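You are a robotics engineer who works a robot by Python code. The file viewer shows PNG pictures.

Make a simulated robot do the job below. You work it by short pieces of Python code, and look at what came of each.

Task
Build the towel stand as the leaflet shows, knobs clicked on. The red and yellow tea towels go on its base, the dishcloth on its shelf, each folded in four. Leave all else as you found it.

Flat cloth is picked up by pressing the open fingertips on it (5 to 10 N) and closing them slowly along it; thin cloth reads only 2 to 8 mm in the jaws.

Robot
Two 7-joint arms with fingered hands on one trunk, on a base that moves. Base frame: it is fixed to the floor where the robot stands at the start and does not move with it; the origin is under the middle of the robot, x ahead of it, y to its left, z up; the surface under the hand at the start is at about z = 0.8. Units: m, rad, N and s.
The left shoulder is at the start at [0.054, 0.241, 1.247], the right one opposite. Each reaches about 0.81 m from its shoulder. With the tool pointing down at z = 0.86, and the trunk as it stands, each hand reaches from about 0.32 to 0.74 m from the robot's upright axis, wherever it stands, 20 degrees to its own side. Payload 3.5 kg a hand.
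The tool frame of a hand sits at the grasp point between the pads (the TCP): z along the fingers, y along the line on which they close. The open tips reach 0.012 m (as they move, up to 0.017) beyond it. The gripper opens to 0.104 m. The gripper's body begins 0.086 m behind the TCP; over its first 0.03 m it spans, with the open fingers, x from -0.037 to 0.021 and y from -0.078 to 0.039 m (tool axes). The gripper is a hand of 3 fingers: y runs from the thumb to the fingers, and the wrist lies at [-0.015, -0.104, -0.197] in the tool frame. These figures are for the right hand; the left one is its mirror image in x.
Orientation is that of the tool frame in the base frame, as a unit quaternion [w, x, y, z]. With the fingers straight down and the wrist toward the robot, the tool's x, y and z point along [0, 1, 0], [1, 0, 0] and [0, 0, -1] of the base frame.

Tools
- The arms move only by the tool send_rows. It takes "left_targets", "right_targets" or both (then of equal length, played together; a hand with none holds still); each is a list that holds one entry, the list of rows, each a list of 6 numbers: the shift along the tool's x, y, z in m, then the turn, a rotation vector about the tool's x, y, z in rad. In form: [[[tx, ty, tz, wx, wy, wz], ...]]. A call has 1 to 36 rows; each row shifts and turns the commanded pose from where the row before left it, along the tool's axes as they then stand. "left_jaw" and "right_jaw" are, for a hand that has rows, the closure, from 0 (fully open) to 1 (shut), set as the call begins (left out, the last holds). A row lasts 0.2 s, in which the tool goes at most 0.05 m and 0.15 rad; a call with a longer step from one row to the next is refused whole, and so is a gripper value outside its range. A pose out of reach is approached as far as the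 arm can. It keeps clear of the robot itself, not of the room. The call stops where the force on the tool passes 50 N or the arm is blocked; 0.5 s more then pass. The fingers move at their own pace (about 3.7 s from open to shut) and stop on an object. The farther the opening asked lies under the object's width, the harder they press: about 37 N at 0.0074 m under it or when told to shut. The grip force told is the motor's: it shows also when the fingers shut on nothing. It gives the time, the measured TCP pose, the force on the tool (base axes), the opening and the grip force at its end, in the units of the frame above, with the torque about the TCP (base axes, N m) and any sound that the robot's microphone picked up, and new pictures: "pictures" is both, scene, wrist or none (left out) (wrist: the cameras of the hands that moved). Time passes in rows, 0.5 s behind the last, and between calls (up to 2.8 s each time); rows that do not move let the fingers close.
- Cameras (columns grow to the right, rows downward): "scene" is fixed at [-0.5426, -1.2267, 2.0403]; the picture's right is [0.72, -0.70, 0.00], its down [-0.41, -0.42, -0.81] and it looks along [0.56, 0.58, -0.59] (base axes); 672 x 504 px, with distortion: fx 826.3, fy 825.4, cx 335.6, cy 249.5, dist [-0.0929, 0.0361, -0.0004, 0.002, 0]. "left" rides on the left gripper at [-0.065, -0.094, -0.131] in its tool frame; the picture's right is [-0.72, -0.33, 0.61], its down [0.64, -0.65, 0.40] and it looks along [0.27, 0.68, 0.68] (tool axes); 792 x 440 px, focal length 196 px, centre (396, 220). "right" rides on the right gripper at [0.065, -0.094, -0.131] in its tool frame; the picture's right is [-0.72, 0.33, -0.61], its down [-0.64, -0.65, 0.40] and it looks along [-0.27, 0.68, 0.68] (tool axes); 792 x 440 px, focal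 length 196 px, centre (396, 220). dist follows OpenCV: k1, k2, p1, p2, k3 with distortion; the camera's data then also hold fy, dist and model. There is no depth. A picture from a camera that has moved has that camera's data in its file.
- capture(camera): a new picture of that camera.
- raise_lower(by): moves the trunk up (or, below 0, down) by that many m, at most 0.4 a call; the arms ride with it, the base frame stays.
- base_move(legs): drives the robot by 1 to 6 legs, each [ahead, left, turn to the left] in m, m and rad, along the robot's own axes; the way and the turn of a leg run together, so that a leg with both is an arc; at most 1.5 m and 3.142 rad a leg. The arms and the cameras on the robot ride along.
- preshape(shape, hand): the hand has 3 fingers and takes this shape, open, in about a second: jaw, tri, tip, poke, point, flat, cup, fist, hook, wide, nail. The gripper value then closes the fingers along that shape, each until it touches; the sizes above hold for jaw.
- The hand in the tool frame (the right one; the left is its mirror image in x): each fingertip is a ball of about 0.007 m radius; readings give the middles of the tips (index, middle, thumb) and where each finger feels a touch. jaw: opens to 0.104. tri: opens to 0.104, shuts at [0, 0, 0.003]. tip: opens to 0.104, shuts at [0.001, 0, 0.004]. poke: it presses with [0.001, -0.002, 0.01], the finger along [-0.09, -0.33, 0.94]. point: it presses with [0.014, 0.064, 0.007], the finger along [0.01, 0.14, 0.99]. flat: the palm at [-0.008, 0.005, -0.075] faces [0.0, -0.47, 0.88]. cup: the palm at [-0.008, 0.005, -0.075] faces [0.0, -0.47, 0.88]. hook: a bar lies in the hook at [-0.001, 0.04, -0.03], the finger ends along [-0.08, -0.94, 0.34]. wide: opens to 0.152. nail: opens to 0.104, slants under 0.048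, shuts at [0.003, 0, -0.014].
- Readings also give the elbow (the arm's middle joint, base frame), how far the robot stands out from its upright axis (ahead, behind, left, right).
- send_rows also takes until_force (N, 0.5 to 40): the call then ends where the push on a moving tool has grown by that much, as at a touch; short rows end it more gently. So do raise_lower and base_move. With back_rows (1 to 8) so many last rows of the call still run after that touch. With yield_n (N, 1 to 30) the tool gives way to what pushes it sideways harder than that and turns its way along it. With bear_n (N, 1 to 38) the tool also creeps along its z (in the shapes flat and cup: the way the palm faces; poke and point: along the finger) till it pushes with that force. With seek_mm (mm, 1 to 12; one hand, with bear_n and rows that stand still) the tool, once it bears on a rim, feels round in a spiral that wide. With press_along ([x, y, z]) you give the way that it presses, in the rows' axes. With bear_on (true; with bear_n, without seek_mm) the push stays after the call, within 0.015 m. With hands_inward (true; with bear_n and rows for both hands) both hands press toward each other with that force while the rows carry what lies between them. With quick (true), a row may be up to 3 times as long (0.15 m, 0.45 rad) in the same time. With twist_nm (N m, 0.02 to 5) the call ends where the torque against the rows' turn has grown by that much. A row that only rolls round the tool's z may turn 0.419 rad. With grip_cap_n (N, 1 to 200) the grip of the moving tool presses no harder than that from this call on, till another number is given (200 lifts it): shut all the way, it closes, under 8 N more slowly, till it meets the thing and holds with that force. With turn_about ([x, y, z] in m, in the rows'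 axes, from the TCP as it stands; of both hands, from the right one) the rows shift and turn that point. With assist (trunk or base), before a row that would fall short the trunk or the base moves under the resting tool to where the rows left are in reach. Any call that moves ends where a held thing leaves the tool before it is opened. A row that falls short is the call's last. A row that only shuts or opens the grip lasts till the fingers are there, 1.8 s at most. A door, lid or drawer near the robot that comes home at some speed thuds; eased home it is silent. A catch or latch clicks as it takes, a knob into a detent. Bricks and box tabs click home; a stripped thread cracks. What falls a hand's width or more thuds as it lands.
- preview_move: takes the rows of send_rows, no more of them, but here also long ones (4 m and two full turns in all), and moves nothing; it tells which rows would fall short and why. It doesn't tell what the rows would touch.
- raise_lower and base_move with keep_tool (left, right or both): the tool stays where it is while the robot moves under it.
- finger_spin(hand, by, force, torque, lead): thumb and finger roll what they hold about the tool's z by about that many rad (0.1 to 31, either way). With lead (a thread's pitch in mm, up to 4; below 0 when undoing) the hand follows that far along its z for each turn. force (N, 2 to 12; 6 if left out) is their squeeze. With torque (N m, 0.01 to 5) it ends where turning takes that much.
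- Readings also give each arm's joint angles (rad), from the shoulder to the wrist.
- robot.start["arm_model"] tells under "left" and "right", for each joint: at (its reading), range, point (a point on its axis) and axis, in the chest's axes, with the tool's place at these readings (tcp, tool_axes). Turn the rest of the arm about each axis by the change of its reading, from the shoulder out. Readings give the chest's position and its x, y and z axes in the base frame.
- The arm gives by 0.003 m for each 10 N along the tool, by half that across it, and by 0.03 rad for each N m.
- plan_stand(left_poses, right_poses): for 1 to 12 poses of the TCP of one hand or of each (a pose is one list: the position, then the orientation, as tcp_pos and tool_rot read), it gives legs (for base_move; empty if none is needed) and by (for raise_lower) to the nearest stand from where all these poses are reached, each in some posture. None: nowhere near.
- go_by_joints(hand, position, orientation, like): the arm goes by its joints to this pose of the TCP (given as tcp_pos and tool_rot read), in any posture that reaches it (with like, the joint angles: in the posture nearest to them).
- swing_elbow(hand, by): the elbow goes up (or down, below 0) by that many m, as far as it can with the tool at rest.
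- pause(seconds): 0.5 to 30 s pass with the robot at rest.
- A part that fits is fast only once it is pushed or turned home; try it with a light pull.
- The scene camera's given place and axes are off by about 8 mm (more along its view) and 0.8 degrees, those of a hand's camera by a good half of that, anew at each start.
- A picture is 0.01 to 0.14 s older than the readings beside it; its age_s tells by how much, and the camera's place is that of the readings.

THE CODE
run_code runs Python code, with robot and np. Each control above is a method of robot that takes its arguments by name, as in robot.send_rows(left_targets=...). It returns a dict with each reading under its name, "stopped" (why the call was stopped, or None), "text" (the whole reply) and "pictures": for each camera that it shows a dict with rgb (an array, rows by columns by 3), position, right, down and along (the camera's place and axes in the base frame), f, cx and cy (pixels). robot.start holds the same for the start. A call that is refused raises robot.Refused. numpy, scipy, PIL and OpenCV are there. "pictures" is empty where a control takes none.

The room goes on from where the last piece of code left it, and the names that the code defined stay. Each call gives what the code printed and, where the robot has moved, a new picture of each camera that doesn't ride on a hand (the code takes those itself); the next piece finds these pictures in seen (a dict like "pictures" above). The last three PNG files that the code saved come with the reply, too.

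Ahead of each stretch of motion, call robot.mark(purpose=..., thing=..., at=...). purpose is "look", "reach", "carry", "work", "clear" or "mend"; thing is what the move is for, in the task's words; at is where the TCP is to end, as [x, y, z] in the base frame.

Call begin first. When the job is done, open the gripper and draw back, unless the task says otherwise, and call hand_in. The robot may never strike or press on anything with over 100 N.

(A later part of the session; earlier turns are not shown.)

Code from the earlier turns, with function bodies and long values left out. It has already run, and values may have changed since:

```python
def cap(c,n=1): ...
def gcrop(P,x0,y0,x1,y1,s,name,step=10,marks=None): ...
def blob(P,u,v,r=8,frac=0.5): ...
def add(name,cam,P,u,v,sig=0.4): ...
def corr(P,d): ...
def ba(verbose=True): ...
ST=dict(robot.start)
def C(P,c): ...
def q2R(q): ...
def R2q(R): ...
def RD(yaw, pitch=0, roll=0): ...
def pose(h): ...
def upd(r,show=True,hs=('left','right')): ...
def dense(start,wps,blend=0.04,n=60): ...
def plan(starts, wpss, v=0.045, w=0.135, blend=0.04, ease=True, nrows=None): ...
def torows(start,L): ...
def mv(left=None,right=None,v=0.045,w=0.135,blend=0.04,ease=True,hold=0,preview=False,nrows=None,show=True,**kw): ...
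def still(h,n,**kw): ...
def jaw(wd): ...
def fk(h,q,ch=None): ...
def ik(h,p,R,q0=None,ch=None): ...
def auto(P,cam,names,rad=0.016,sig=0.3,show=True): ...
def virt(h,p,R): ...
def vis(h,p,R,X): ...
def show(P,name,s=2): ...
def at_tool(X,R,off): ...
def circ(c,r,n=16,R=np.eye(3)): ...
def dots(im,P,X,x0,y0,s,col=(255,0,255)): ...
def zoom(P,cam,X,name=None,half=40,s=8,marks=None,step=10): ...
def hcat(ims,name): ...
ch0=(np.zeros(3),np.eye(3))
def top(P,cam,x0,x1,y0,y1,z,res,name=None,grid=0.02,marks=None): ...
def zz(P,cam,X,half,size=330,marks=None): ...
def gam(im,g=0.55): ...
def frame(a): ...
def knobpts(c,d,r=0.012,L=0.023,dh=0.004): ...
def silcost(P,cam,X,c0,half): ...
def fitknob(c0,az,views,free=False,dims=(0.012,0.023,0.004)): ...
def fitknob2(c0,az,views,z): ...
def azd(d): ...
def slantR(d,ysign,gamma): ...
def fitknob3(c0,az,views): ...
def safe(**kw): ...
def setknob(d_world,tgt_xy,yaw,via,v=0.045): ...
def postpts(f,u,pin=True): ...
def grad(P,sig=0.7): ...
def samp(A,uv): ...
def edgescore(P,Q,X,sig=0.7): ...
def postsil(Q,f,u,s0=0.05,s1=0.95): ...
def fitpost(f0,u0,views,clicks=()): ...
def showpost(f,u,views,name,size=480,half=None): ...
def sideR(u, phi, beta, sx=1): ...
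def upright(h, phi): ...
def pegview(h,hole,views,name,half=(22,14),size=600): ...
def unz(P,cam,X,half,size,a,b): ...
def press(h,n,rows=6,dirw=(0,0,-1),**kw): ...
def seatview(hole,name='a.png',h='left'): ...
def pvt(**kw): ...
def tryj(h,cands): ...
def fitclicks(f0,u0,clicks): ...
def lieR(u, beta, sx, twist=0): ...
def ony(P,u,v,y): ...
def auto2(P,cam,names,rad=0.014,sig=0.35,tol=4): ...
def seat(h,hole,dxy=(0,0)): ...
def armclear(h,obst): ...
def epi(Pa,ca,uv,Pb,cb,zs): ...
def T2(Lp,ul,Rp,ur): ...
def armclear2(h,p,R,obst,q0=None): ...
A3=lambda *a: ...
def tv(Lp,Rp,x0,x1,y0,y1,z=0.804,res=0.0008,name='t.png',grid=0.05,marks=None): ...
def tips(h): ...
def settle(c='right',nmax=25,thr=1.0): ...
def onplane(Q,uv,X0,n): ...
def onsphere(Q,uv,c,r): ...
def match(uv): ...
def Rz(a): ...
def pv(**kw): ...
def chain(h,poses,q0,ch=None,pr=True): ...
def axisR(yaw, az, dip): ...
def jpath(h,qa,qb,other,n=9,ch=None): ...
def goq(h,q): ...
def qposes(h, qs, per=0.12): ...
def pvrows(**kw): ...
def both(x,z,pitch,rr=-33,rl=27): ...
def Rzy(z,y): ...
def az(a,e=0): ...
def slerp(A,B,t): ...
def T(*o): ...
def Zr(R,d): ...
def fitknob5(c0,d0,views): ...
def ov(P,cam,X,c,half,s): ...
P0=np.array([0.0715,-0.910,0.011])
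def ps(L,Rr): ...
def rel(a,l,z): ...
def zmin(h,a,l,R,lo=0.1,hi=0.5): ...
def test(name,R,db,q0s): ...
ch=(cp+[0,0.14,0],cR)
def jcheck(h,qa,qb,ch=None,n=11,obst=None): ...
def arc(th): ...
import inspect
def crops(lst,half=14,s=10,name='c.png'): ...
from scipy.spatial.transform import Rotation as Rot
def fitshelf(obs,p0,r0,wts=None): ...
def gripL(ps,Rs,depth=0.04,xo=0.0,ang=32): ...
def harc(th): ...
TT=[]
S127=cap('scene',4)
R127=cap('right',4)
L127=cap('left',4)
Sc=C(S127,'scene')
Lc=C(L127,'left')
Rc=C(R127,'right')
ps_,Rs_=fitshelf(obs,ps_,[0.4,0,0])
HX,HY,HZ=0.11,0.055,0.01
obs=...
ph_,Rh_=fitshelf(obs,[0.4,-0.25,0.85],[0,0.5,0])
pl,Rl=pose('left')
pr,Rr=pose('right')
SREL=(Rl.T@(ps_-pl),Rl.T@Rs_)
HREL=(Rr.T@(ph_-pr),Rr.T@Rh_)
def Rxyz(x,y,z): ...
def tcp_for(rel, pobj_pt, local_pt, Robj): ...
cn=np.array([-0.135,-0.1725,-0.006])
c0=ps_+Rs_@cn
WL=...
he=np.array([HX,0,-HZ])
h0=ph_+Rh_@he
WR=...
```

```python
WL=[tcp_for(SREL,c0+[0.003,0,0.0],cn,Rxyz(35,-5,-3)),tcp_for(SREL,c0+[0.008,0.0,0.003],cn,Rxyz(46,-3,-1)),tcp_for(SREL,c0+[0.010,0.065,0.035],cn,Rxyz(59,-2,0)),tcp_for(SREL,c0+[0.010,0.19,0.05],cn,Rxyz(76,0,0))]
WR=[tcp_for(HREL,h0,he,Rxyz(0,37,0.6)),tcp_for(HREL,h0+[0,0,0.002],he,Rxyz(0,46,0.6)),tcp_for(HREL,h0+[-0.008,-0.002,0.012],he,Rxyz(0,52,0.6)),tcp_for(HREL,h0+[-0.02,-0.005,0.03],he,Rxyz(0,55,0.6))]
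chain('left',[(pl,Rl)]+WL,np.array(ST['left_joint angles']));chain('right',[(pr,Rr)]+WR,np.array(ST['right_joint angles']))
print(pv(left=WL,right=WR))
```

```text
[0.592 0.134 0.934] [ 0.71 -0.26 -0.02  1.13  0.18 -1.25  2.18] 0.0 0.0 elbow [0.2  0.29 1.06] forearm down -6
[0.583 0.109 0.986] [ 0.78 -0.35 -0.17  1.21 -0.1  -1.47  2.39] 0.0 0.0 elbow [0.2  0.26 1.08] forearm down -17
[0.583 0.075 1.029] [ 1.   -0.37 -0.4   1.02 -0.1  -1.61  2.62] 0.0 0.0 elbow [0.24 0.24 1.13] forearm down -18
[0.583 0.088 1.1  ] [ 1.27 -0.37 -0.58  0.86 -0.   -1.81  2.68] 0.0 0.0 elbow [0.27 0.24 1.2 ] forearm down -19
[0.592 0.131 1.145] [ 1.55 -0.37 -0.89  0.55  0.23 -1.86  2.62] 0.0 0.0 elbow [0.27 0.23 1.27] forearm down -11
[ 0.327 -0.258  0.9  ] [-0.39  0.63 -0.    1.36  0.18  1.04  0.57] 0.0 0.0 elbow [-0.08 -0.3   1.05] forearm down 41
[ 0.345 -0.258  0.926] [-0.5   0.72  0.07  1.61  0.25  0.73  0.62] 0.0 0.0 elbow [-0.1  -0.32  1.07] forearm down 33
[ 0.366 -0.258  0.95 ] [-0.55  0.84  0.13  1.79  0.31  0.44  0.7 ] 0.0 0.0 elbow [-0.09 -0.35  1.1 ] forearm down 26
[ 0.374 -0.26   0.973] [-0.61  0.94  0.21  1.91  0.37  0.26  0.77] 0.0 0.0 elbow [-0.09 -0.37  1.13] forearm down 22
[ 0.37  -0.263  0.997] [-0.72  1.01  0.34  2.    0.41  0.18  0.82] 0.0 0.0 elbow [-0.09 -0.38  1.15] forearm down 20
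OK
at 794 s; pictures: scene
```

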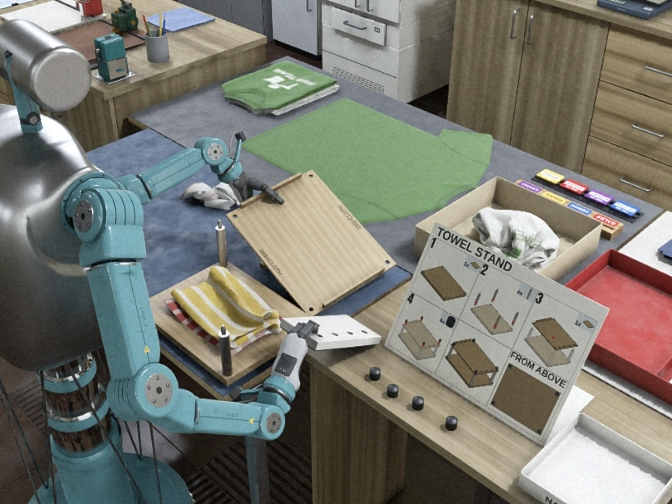

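```python
WL=[tcp_for(SREL,c0+[0.003,0,0.0],cn,Rxyz(35,-5,-3)),tcp_for(SREL,c0+[0.008,0.0,0.003],cn,Rxyz(46,-3,-1)),tcp_for(SREL,c0+[0.012,0.075,0.04],cn,Rxyz(59,-2,0)),tcp_for(SREL,c0+[0.014,0.22,0.05],cn,Rxyz(73,0,0))]
chain('left',[(pl,Rl)]+WL,np.array(ST['left_joint angles']))
robot.mark(purpose='carry',thing='shelf and white holder (to scoop up the fallen post)',at=[float(v) for v in WL[-1][0]])
r=safe(left=WL,right=WR,v=0.018,w=0.06,blend=0.02)
print(r.get('right_touch'),r.get('left_touch'),r['right_ft_torque'],r['left_ft_torque'],r['left_joint angles'],r['right_joint angles'])
S128=cap('scene',3);show(S128,'s.png',2)
R128=cap('right',3);show(R128,'r.png',2);L128=cap('left',3);show(L128,'l.png',2)
```

```text
[0.592 0.134 0.934] [ 0.71 -0.26 -0.02  1.13  0.18 -1.25  2.18] 0.0 0.0 elbow [0.2  0.29 1.06] forearm down -6
[0.583 0.109 0.986] [ 0.78 -0.35 -0.17  1.21 -0.1  -1.47  2.39] 0.0 0.0 elbow [0.2  0.26 1.08] forearm down -17
[0.583 0.075 1.029] [ 1.   -0.37 -0.4   1.02 -0.1  -1.61  2.62] 0.0 0.0 elbow [0.24 0.24 1.13] forearm down -18
[0.585 0.098 1.105] [ 1.25 -0.37 -0.52  0.89 -0.06 -1.83  2.63] 0.0 0.0 elbow [0.27 0.24 1.19] forearm down -21
[0.596 0.176 1.141] [ 1.35 -0.27 -0.59  0.88 -0.1  -1.96  2.45] 0.0 0.0 elbow [0.28 0.27 1.22] forearm down -22
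t 797.9 stopped: None
  left [0.5963 0.1773 1.1407] yaw 99.9 z [ 0.58 -0.18 -0.79] F [-0.5, 0.6, -5.5] w 0.007 g 37.3
  right [ 0.3699 -0.2621  0.997 ] yaw 0.1 z [ 0.63  0.37 -0.69] F [0.7, 0.6, -3.6] w 0.0143 g 37.0
  | left_touch: [[-0.0063, 0.0022, 0.0013], [0.0112, 0.0032, 0.0025], [-0.0011, -0.0052, 0.0019]] | right_touch: [[0.0055, 0.0118, 0.0032], [-0.0095, 0.0114, 0.0018], [-0.0014, -0.0104, 0.0034]] | left joints allow a turn about the tool's z of: [4.538, -0.524] | right joints allow a turn about the tool's z of: [2.094, -4.712]
[[0.0055, 0.0118, 0.0032], [-0.0095, 0.0114, 0.0018], [-0.0014, -0.0104, 0.0034]] [[-0.0063, 0.0022, 0.0013], [0.0112, 0.0032, 0.0025], [-0.0011, -0.0052, 0.0019]] [-0.06, 0.42, 0.03] [0.18, -0.1, -0.1] [1.637, -0.068, -1.337, 0.885, 0.812, -1.836, 2.826] [-0.731, 1.012, 0.342, 2.007, 0.412, 0.173, 0.822]
at 798 s; pictures: scene, s.png, r.png, l.png
```

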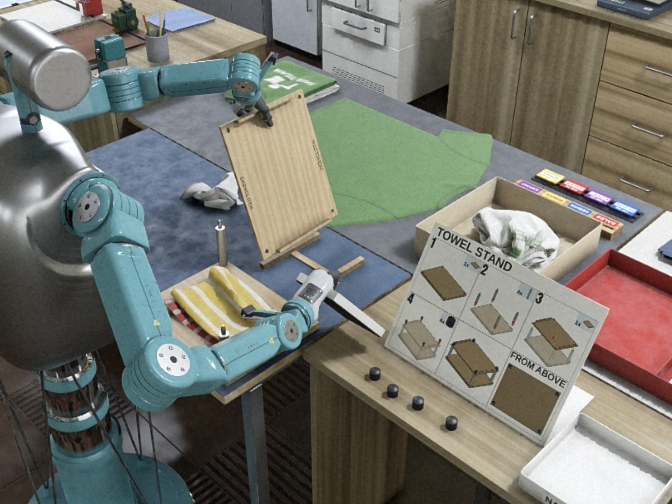

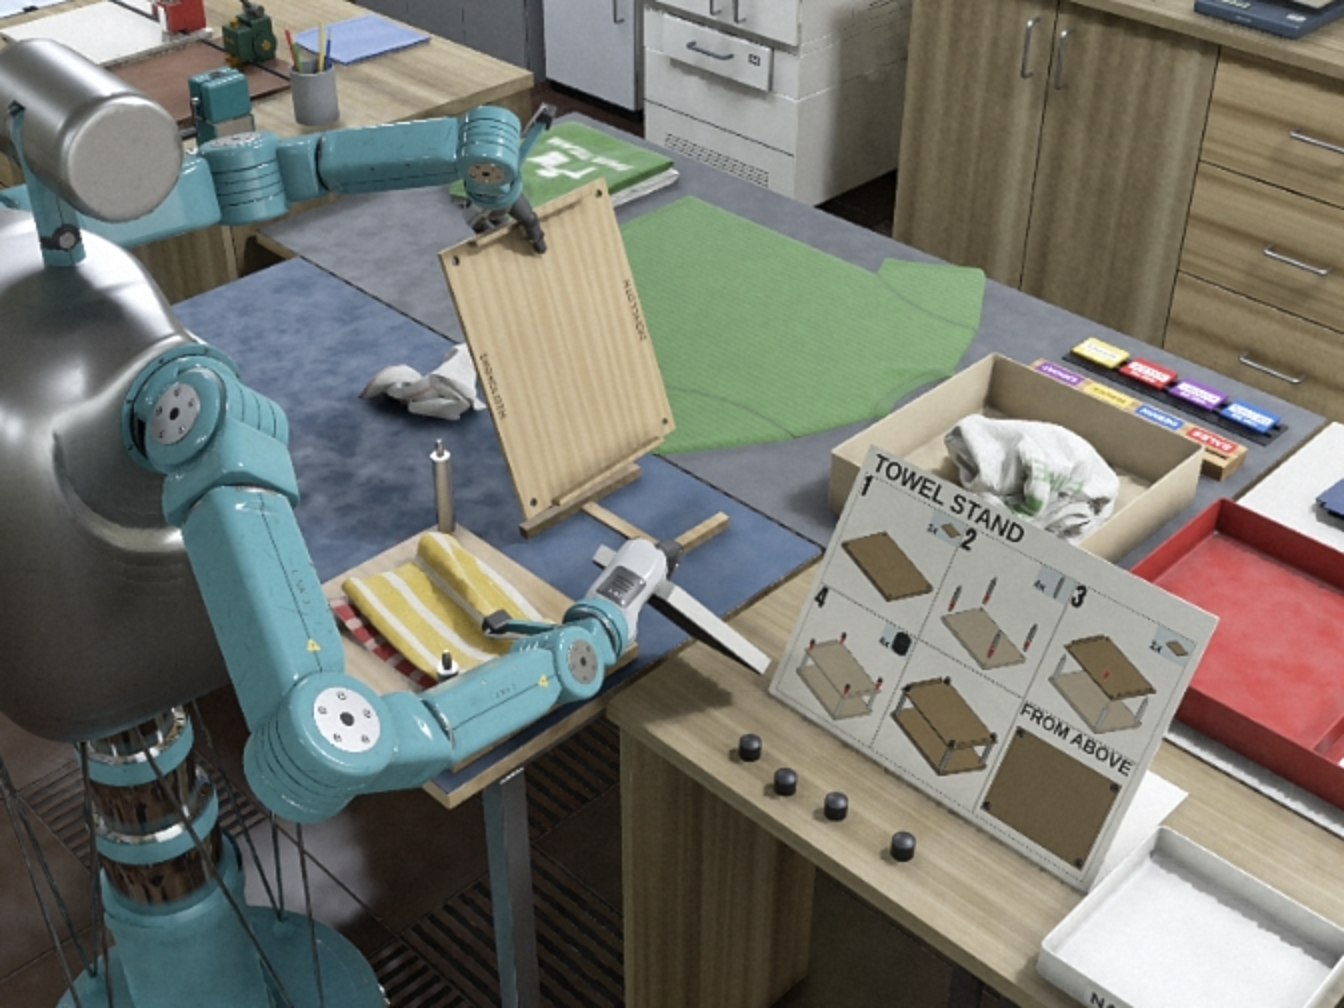

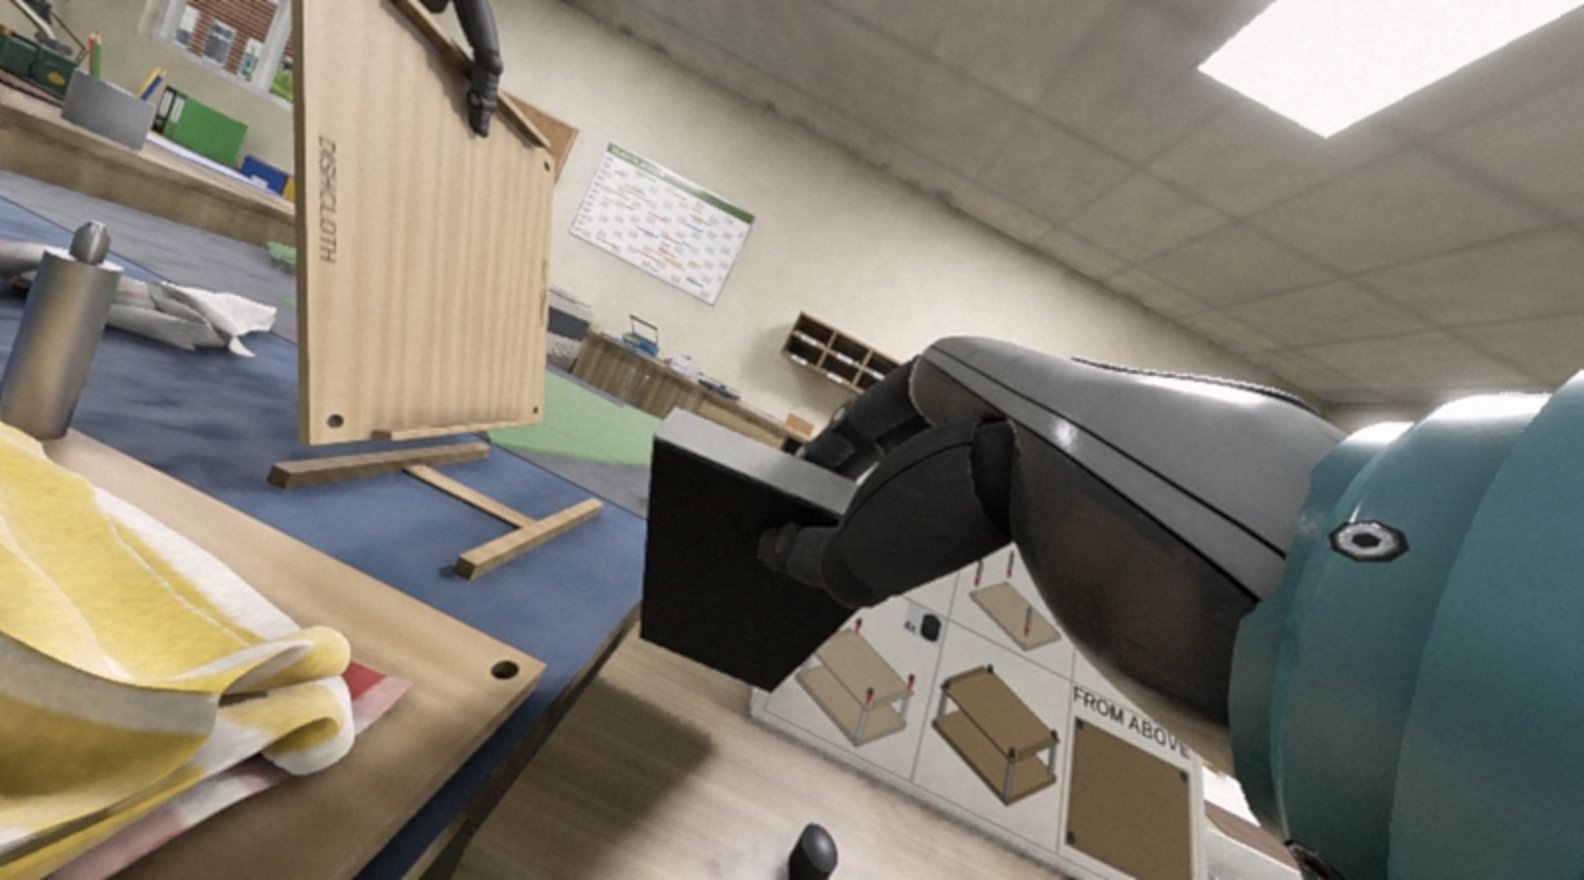

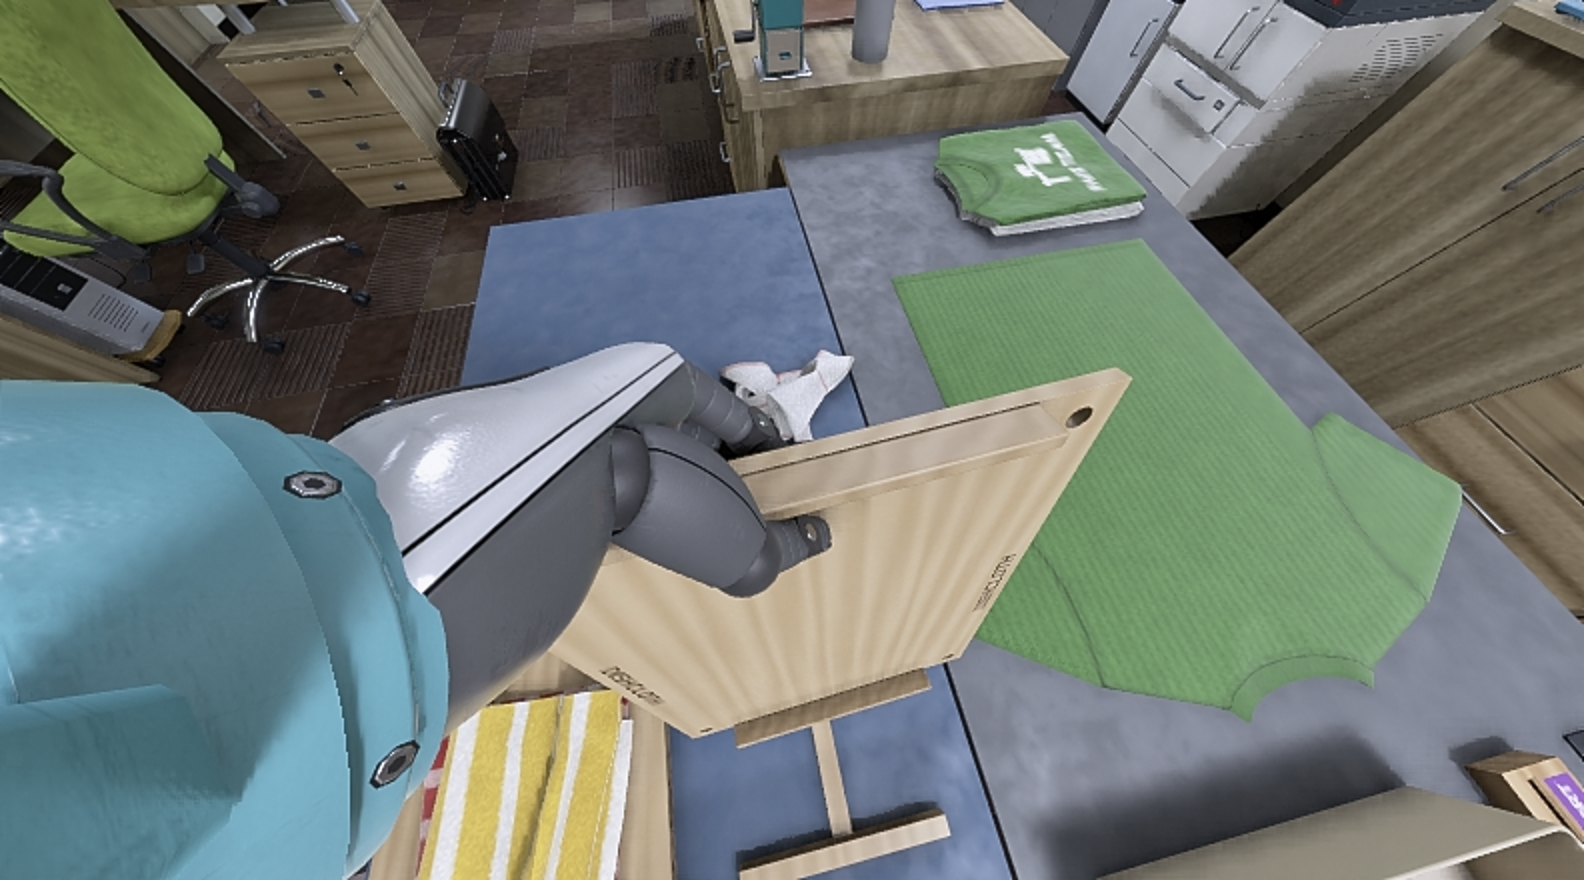

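```python
crops([(S128,299,96.2),(S128,332,210),(S128,266.7,250.7),(S128,227.3,130),(L128,539.2,208.3),(L128,474,327.7),(L128,352.7,365),(R128,167.2,210),(R128,267.5,204.5),(R128,273,83),(R128,320,318),(R128,384,345),(R128,326.5,216.5),(R128,337.5,203.5)])
robot.mark(purpose='carry',thing='shelf and white holder (to scoop up the fallen post)',at=[0.40,0.25,1.30])
P128=(pose('left'),pose('right'))
r=robot.raise_lower(by=0.15);upd(r)
print(r['chest position'],r['trunk travel left (down, up)'],r['left_joint angles'],r['right_joint angles'])
```

```text
t 800.2 stopped: None
  left [0.5971 0.177  1.2899] yaw 99.8 z [ 0.58 -0.18 -0.79] F [-0.3, 0.5, -4.7] w 0.007 g 36.9
  right [ 0.3706 -0.2631  1.146 ] yaw 0.1 z [ 0.63  0.37 -0.69] F [-0.7, 0.8, -3.7] w 0.0143 g 36.7
  | left_touch: [[-0.0061, 0.0015, 0.0022], [0.0109, 0.0031, 0.0022], [-0.0007, -0.0049, 0.0023]] | right_touch: [[0.0049, 0.0121, 0.0033], [-0.0098, 0.0113, 0.001], [0.0004, -0.0101, 0.003]]
[-0.039, 0.1215, 1.4273] [-0.523, 0.232] [1.405, -0.269, -0.693, 0.665, 0.063, -1.84, 2.506] [-0.672, 1.047, 0.253, 1.957, 0.447, 0.155, 0.805]
at 800 s; pictures: scene, c.png
```

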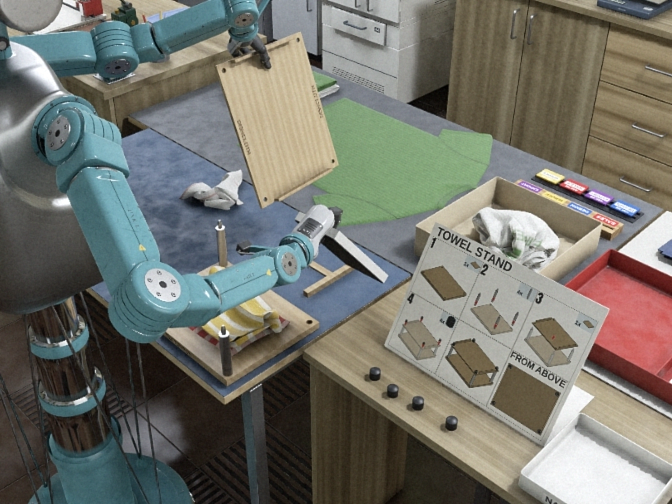

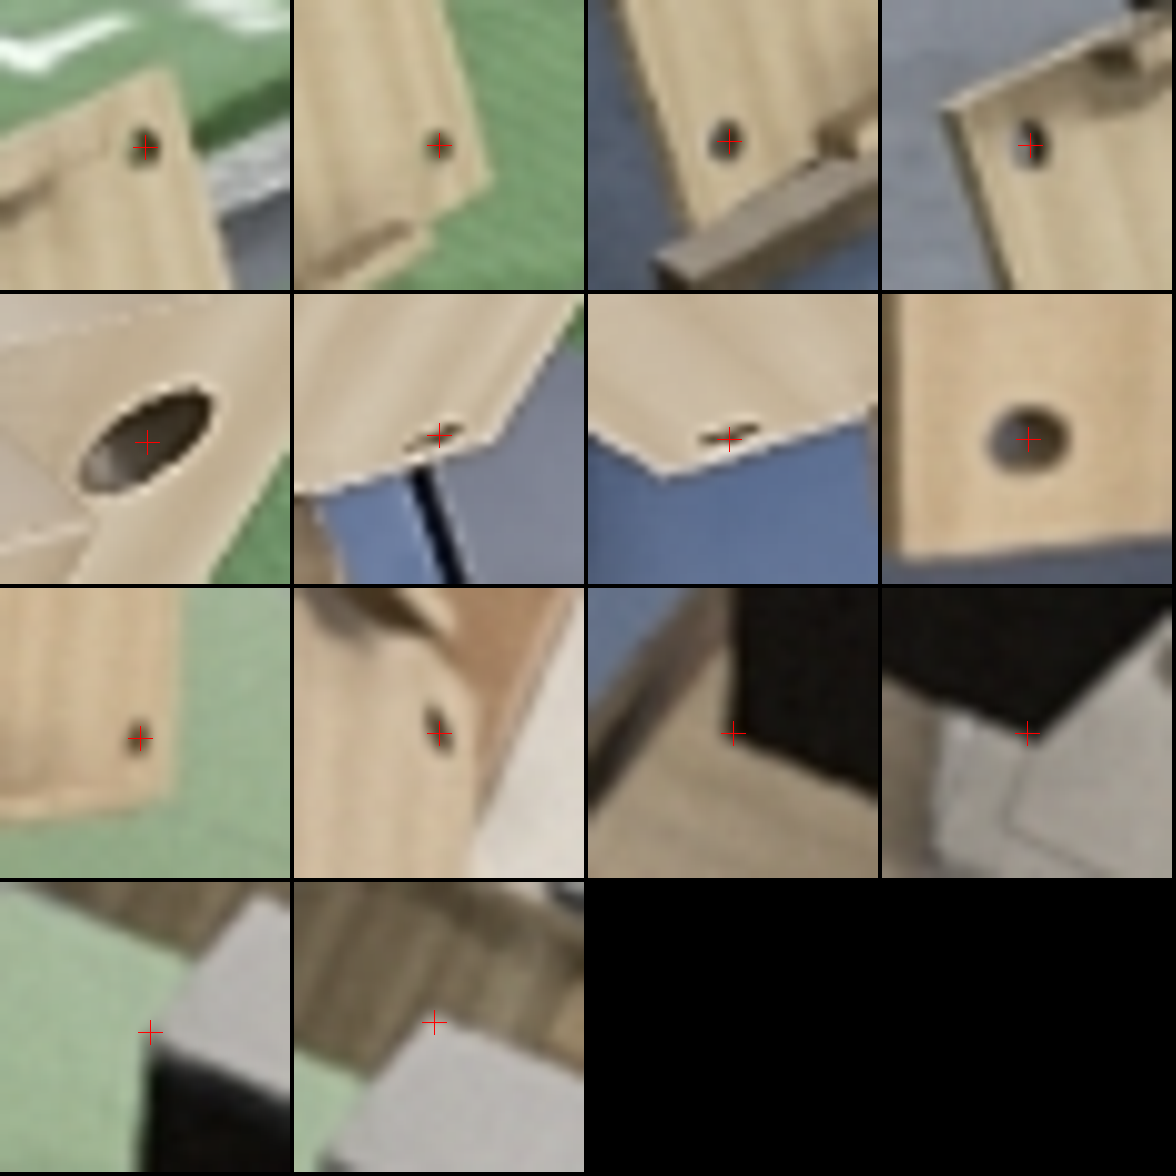

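```python
Sc=C(S128,'scene');Lc=C(L128,'left');Rc=C(R128,'right')
obs=[(Sc,'FL',298.8,96.3),(Sc,'FR',332,210),(Sc,'NR',266.4,250.7),(Sc,'NL',227.3,129.8),(Lc,'FL',539.1,208.1),(Lc,'FR',473.5,327.8),(Lc,'NR',352.7,364.7),(Rc,'NR',167.2,210),(Rc,'FR',267.4,204.5),(Rc,'FL',273,82.6)]
ps_,Rs_=fitshelf(obs,[0.6,0.13,1.0],[1.2,0,0])
print(ps_,Rot.from_matrix(Rs_).as_euler('xyz',degrees=True))
pl,Rl=P128[0];SREL=(Rl.T@(ps_-pl),Rl.T@Rs_);print(np.round(SREL[0],4));print(np.round(SREL[1],3)); print('tcp in shelf',np.round(Rs_.T@(pl-ps_),4))
obs=[(Rc,(HX,HY,-HZ),319.7,318.8),(Rc,(HX,-HY,-HZ),384.2,346),(Rc,(-HX,HY,-HZ),326.3,217.5),(Rc,(-HX,HY,HZ),337.3,202.8),(Sc,(HX,-HY,HZ),385.7,329.7),(Sc,(HX,-HY,-HZ),381.7,336)]
ph_,Rh_=fitshelf(obs,[0.42,-0.25,0.92],[0,0.9,0])
print(ph_,Rot.from_matrix(Rh_).as_euler('xyz',degrees=True))
pr,Rr=P128[1];HREL=(Rr.T@(ph_-pr),Rr.T@Rh_);print(np.round(HREL[0],4));print(np.round(HREL[1],3)); print('tcp in holder',np.round(Rh_.T@(pr-ph_),4))
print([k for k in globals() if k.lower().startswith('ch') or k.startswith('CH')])
```

```text
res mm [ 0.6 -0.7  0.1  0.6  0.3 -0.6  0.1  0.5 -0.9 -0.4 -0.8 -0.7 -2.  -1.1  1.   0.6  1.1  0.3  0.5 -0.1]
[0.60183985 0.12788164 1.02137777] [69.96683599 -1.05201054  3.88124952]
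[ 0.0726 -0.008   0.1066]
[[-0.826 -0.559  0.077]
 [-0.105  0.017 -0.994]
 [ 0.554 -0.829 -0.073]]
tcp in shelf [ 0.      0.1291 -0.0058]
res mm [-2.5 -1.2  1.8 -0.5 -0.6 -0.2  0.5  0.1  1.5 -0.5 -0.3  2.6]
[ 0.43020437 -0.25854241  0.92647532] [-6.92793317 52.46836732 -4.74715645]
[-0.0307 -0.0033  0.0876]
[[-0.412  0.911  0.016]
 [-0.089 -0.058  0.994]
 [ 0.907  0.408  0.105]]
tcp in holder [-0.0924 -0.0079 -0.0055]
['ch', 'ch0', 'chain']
at 800 s; pictures: none, as the robot has not moved
```

```python
eb=np.array([0,-0.1725,0.0])   # middle of shelf's low edge, on rail-side face
pl,Rl=pose('left');pr,Rr=pose('right')
WL=[tcp_for(SREL,[0.56,0.17,1.005],eb,Rxyz(80,0,-25)),tcp_for(SREL,[0.48,0.23,1.0],eb,Rxyz(85,0,-60)),tcp_for(SREL,[0.385,0.25,0.99],eb,Rxyz(87,0,-90))]
chain('left',[(pl,Rl)]+WL,np.array(ST['left_joint angles']))
print(pv(left=WL))
print(type(ch),ch,ch0)
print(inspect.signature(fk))
```

```text
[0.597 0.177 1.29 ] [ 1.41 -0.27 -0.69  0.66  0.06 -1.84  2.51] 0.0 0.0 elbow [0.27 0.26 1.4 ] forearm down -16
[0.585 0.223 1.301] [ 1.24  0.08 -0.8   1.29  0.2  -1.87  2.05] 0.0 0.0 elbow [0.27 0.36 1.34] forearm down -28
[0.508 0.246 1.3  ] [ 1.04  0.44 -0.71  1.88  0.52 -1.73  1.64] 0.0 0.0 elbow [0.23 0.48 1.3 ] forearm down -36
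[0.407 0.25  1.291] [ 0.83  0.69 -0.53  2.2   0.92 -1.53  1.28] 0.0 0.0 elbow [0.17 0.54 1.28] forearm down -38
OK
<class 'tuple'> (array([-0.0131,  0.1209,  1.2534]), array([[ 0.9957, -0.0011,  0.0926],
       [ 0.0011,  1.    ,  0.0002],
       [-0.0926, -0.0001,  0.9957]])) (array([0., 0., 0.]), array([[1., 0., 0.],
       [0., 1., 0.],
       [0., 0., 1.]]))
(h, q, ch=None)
at 800 s; pictures: scene
```

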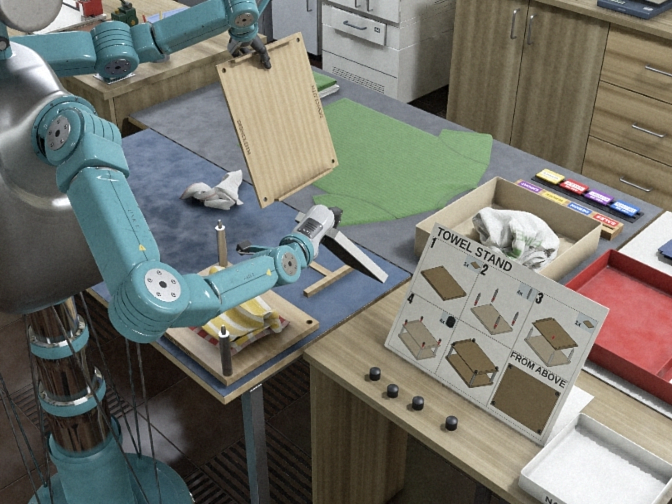

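```python
def leg_to(cur,tgt):
    d=np.array(tgt[:2])-np.array(cur[:2]);th=tgt[2]-cur[2]
    c,s=np.cos(cur[2]),np.sin(cur[2]);dl=np.array([c*d[0]+s*d[1],-s*d[0]+c*d[1]])
    if abs(th)<1e-4: return [float(dl[0]),float(dl[1]),float(th)]
    V=np.array([[np.sin(th),-(1-np.cos(th))],[1-np.cos(th),np.sin(th)]])/th
    a=np.linalg.solve(V,dl);return [float(a[0]),float(a[1]),float(th)]
robot.mark(purpose='carry',thing='shelf and white holder (to scoop up the fallen post)',at=[0.14,-0.71,1.29])
r=safe(left=WL,v=0.03,w=0.11,blend=0.04)
cur=ST['robot x, y, heading'];m1=[-0.20,-0.02,-0.03];m2=[-0.32,-0.605,np.radians(-28.7)]
legs=[leg_to(cur,m1),leg_to(m1,m2)];print(legs)
r=robot.base_move(legs=legs);upd(r);print(r['robot x, y, heading'])
R129=cap('right',3);show(R129,'r.png',2);L129=cap('left',3);show(L129,'l.png',2)
```

```text
t 804.8 stopped: None
  left [0.4058 0.2495 1.2914] yaw 6.3 z [ 0.03 -0.55 -0.83] F [0.3, 2.2, -7.5] w 0.0066 g 36.8
  | left_touch: [[-0.0064, 0.002, 0.0024], [0.0098, 0.0009, 0.002], [-0.0006, -0.0062, 0.0018]] | right_touch: [[0.0057, 0.0109, 0.004], [-0.0121, 0.0094, 0.0019], [0.0008, -0.0101, 0.0033]] | left joints allow a turn about the tool's z of: [3.84, -1.92]
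[[-0.14672798761483533, -0.14453131755013546, -0.038], [0.03802724355147735, -0.601533833181456, -0.4709094953223726]]
t 810.0 stopped: None
  left [ 0.1367 -0.7112  1.2913] yaw -23.0 z [-0.24 -0.5  -0.83] F [0.8, 1.6, -7.1] w 0.0057 g 37.1
  right [-0.1456 -1.1399  1.1468] yaw -29.6 z [ 0.73  0.01 -0.68] F [0.5, 1.3, -2.7] w 0.0141 g 37.2
  | left_touch: [[-0.006, 0.0016, 0.0022], [0.0088, 0.0017, 0.0031], [0.0001, -0.0062, 0.0018]] | right_touch: [[0.0061, 0.0099, 0.005], [-0.01, 0.012, 0.0011], [-0.0004, -0.011, 0.0021]]
[-0.3173, -0.6014, -0.51]
at 810 s; pictures: scene, r.png, l.png
```

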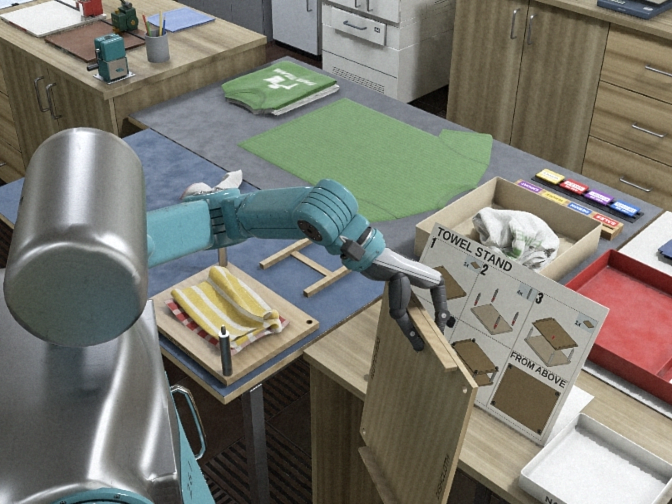

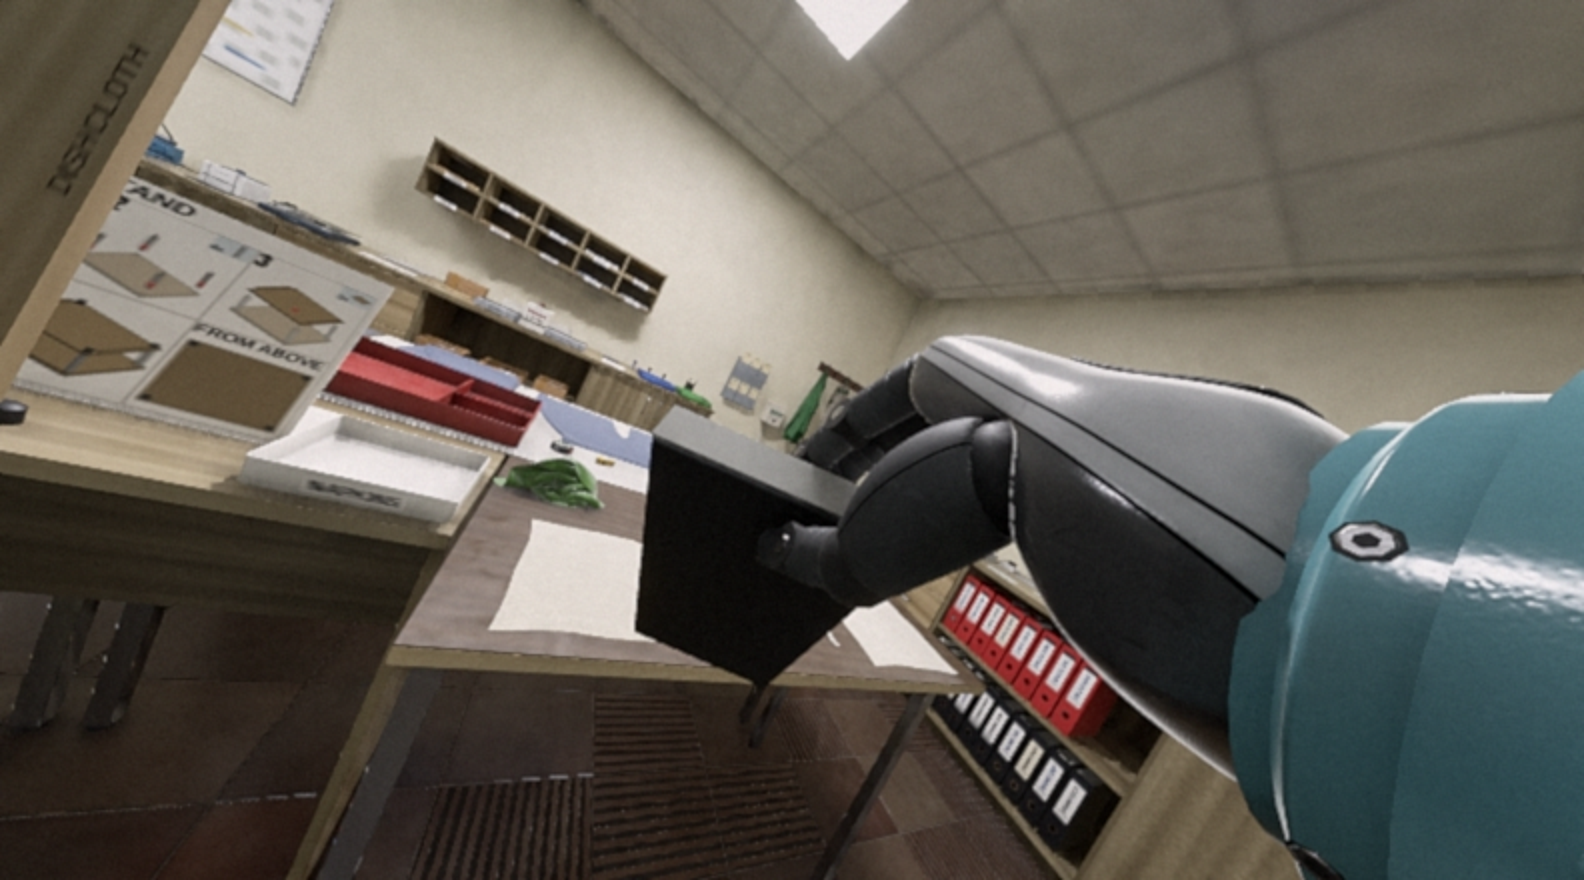

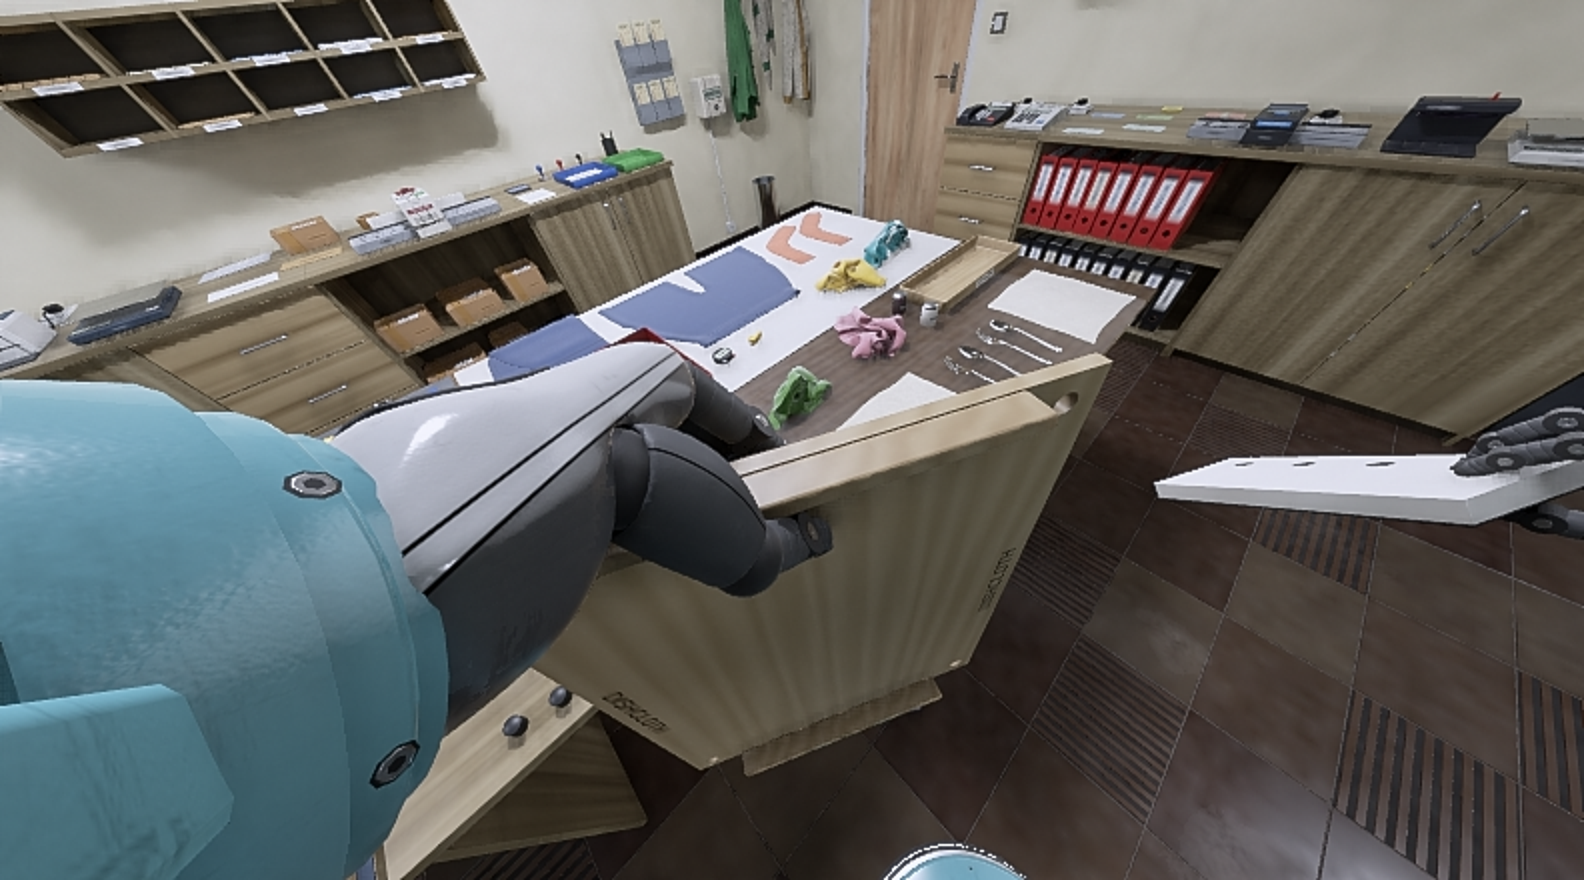

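```python
def BF():
    x,y,h=ST['robot x, y, heading'];return np.array([x,y,0.]),Rxyz(0,0,np.degrees(h))
def B(a,l,z):
    o,R=BF();return o+R@[a,l,z]
def toB(p):
    o,R=BF();return R.T@(np.array(p)-o)
def RBm(R): return BF()[1]@R
print('post',toB(P0))
hb=np.array([HX,0,HZ])  # middle of the holder's low edge on the pushing face
def shelfpose(a,l,z,back=0,yaw=0,side=0): return tcp_for(SREL,B(a,l,z),eb,RBm(Rxyz(0,0,yaw)@Rxyz(side,0,0)@Rxyz(90-back,0,-90)))
def holdpose(a,l,z,lean=8,yaw=0,side=0): return tcp_for(HREL,B(a,l,z),hb,RBm(Rxyz(0,0,yaw)@Rxyz(side,0,0)@Rxyz(0,90-lean,0)))
pl,Rl=pose('left');pr,Rr=pose('right')
WL=[shelfpose(0.46,0.09,0.85,2),shelfpose(0.46,0.02,0.68,0)]
WR=[holdpose(0.49,-0.33,0.82,27),holdpose(0.43,-0.20,0.68,10)]
chain('left',[(pl,Rl)]+WL,np.array(ST['left_joint angles']));chain('right',[(pr,Rr)]+WR,np.array(ST['right_joint angles']))
print(pv(left=WL,right=WR))
print(toB(WL[-1][0]),toB(WR[-1][0]))
gcrop(L129,520,160,792,300,5,'l.png',20)
```

```text
post [ 0.48997456 -0.07952564  0.011     ]
[ 0.137 -0.711  1.291] [ 0.99  0.85 -0.76  2.2   0.99 -1.37  1.41] 0.0 0.0 elbow [ 0.09 -0.31  1.32] forearm down -27
[ 0.142 -0.755  1.151] [ 0.74  0.72 -0.93  2.01  0.62 -1.07  1.38] 0.0 0.0 elbow [ 0.06 -0.33  1.26] forearm down -10
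[ 0.099 -0.811  0.982] [ 0.48  0.42 -1.03  1.58  0.16 -0.73  1.44] 0.0 0.0 elbow [-0.01 -0.39  1.18] forearm down 9
[-0.146 -1.14   1.147] [-0.66  1.04  0.24  1.95  0.45  0.16  0.8 ] 0.0 0.0 elbow [-0.61 -1.02  1.3 ] forearm down 19
[-0.147 -1.084  0.993] [-0.41  0.84 -0.19  1.68  0.34  0.2   0.76] 0.0 0.0 elbow [-0.57 -0.99  1.23] forearm down 32
[-0.087 -0.968  0.877] [-0.16  0.5  -0.44  1.5   0.25 -0.14  0.67] 0.0 0.0 elbow [-0.5  -0.93  1.16] forearm down 30
OK
[0.46579175 0.01999095 0.9816399 ] [ 0.37963719 -0.20793565  0.87660068]
at 810 s; pictures: scene, l.png
```

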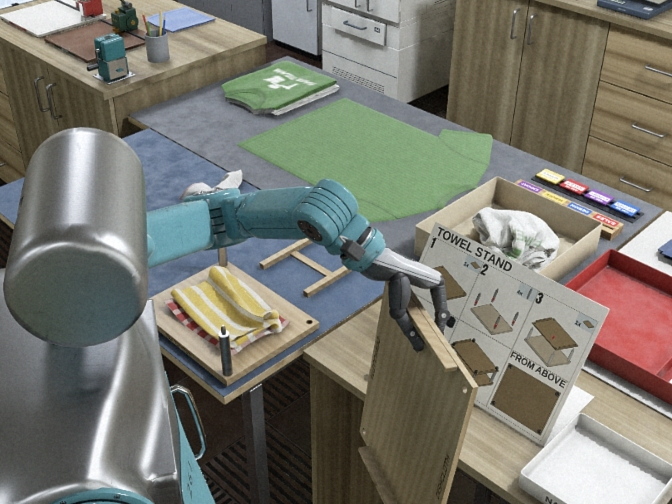

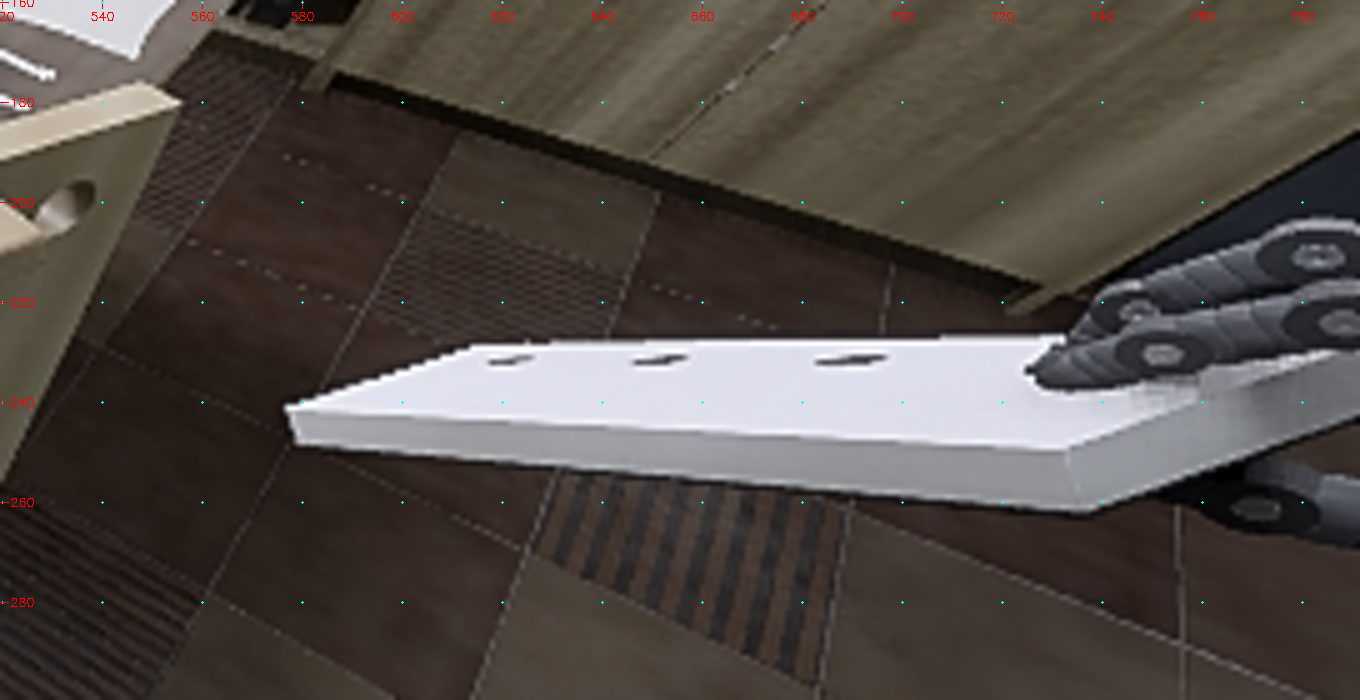

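```python
Lc=C(L129,'left');Rc=C(R129,'right')
crops([(R129,318,315),(R129,379.5,341),(R129,326.3,217),(R129,337.5,203),(L129,532.6,201),(L129,477.5,331.3),(L129,356.3,380)])
obs=[(Rc,(HX,HY,-HZ),317.8,315),(Rc,(HX,-HY,-HZ),379,341.5),(Rc,(-HX,HY,-HZ),326.3,217.3),(Rc,(-HX,HY,HZ),337.3,202.8),(Lc,(HX,HY,HZ),576.3,240.6),(Lc,(HX,HY,-HZ),578.2,247.7),(Lc,(-HX,HY,HZ),732.6,249.2),(Lc,(-HX,HY,-HZ),737,261.2),(Lc,(HX,-HY,HZ),614,228.3)]
pr,Rr=pose('right')
ph_,Rh_=fitshelf(obs,pr+Rr@HREL[0],Rot.from_matrix(Rr@HREL[1]).as_rotvec())
HREL=(Rr.T@(ph_-pr),Rr.T@Rh_);print(np.round(HREL[0],4));print(np.round(HREL[1],3)); print('tcp in holder',np.round(Rh_.T@(pr-ph_),4))
WL=[shelfpose(0.46,0.09,0.85,2),shelfpose(0.46,0.02,0.66,0)]
WR=[holdpose(0.50,-0.33,0.80,30),holdpose(0.47,-0.21,0.625,24)]
chain('left',[(pl,Rl)]+WL,np.array(ST['left_joint angles']));chain('right',[(pr,Rr)]+WR,np.array(ST['right_joint angles']))
print(pv(left=WL,right=WR))
print(toB(WL[-1][0]),toB(WR[-1][0]))
```

```text
res mm [-3.9 -3.   5.   2.1 -0.3  0.8  1.5 -0.1 -2.  -0.6  0.1  1.6 -0.9 -2.7  0.7  3.   0.5 -0.8]
[-0.0279 -0.005   0.0851]
[[-0.371  0.928  0.021]
 [-0.053 -0.044  0.998]
 [ 0.927  0.369  0.066]]
tcp in holder [-0.0895 -0.0057  0.    ]
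[ 0.137 -0.711  1.291] [ 0.99  0.85 -0.76  2.2   0.99 -1.37  1.41] 0.0 0.0 elbow [ 0.09 -0.31  1.32] forearm down -27
[ 0.142 -0.755  1.151] [ 0.74  0.72 -0.93  2.01  0.62 -1.07  1.38] 0.0 0.0 elbow [ 0.06 -0.33  1.26] forearm down -10
[ 0.099 -0.811  0.962] [ 0.46  0.39 -1.03  1.51  0.13 -0.66  1.43] 0.0 0.0 elbow [-0.01 -0.39  1.17] forearm down 12
[-0.146 -1.14   1.147] [-0.66  1.04  0.24  1.95  0.45  0.16  0.8 ] 0.0 0.0 elbow [-0.61 -1.02  1.3 ] forearm down 19
[-0.139 -1.086  0.968] [-0.34  0.76 -0.23  1.58  0.29  0.22  0.71] 0.0 0.0 elbow [-0.56 -0.98  1.21] forearm down 33
[-0.091 -0.975  0.803] [-0.03  0.3  -0.44  0.88  0.14  0.45  0.55] 0.0 0.0 elbow [-0.44 -0.9   1.14] forearm down 53
OK
[0.46579175 0.01999095 0.9616399 ] [ 0.37972964 -0.21568007  0.80317185]
at 810 s; pictures: scene, c.png
```

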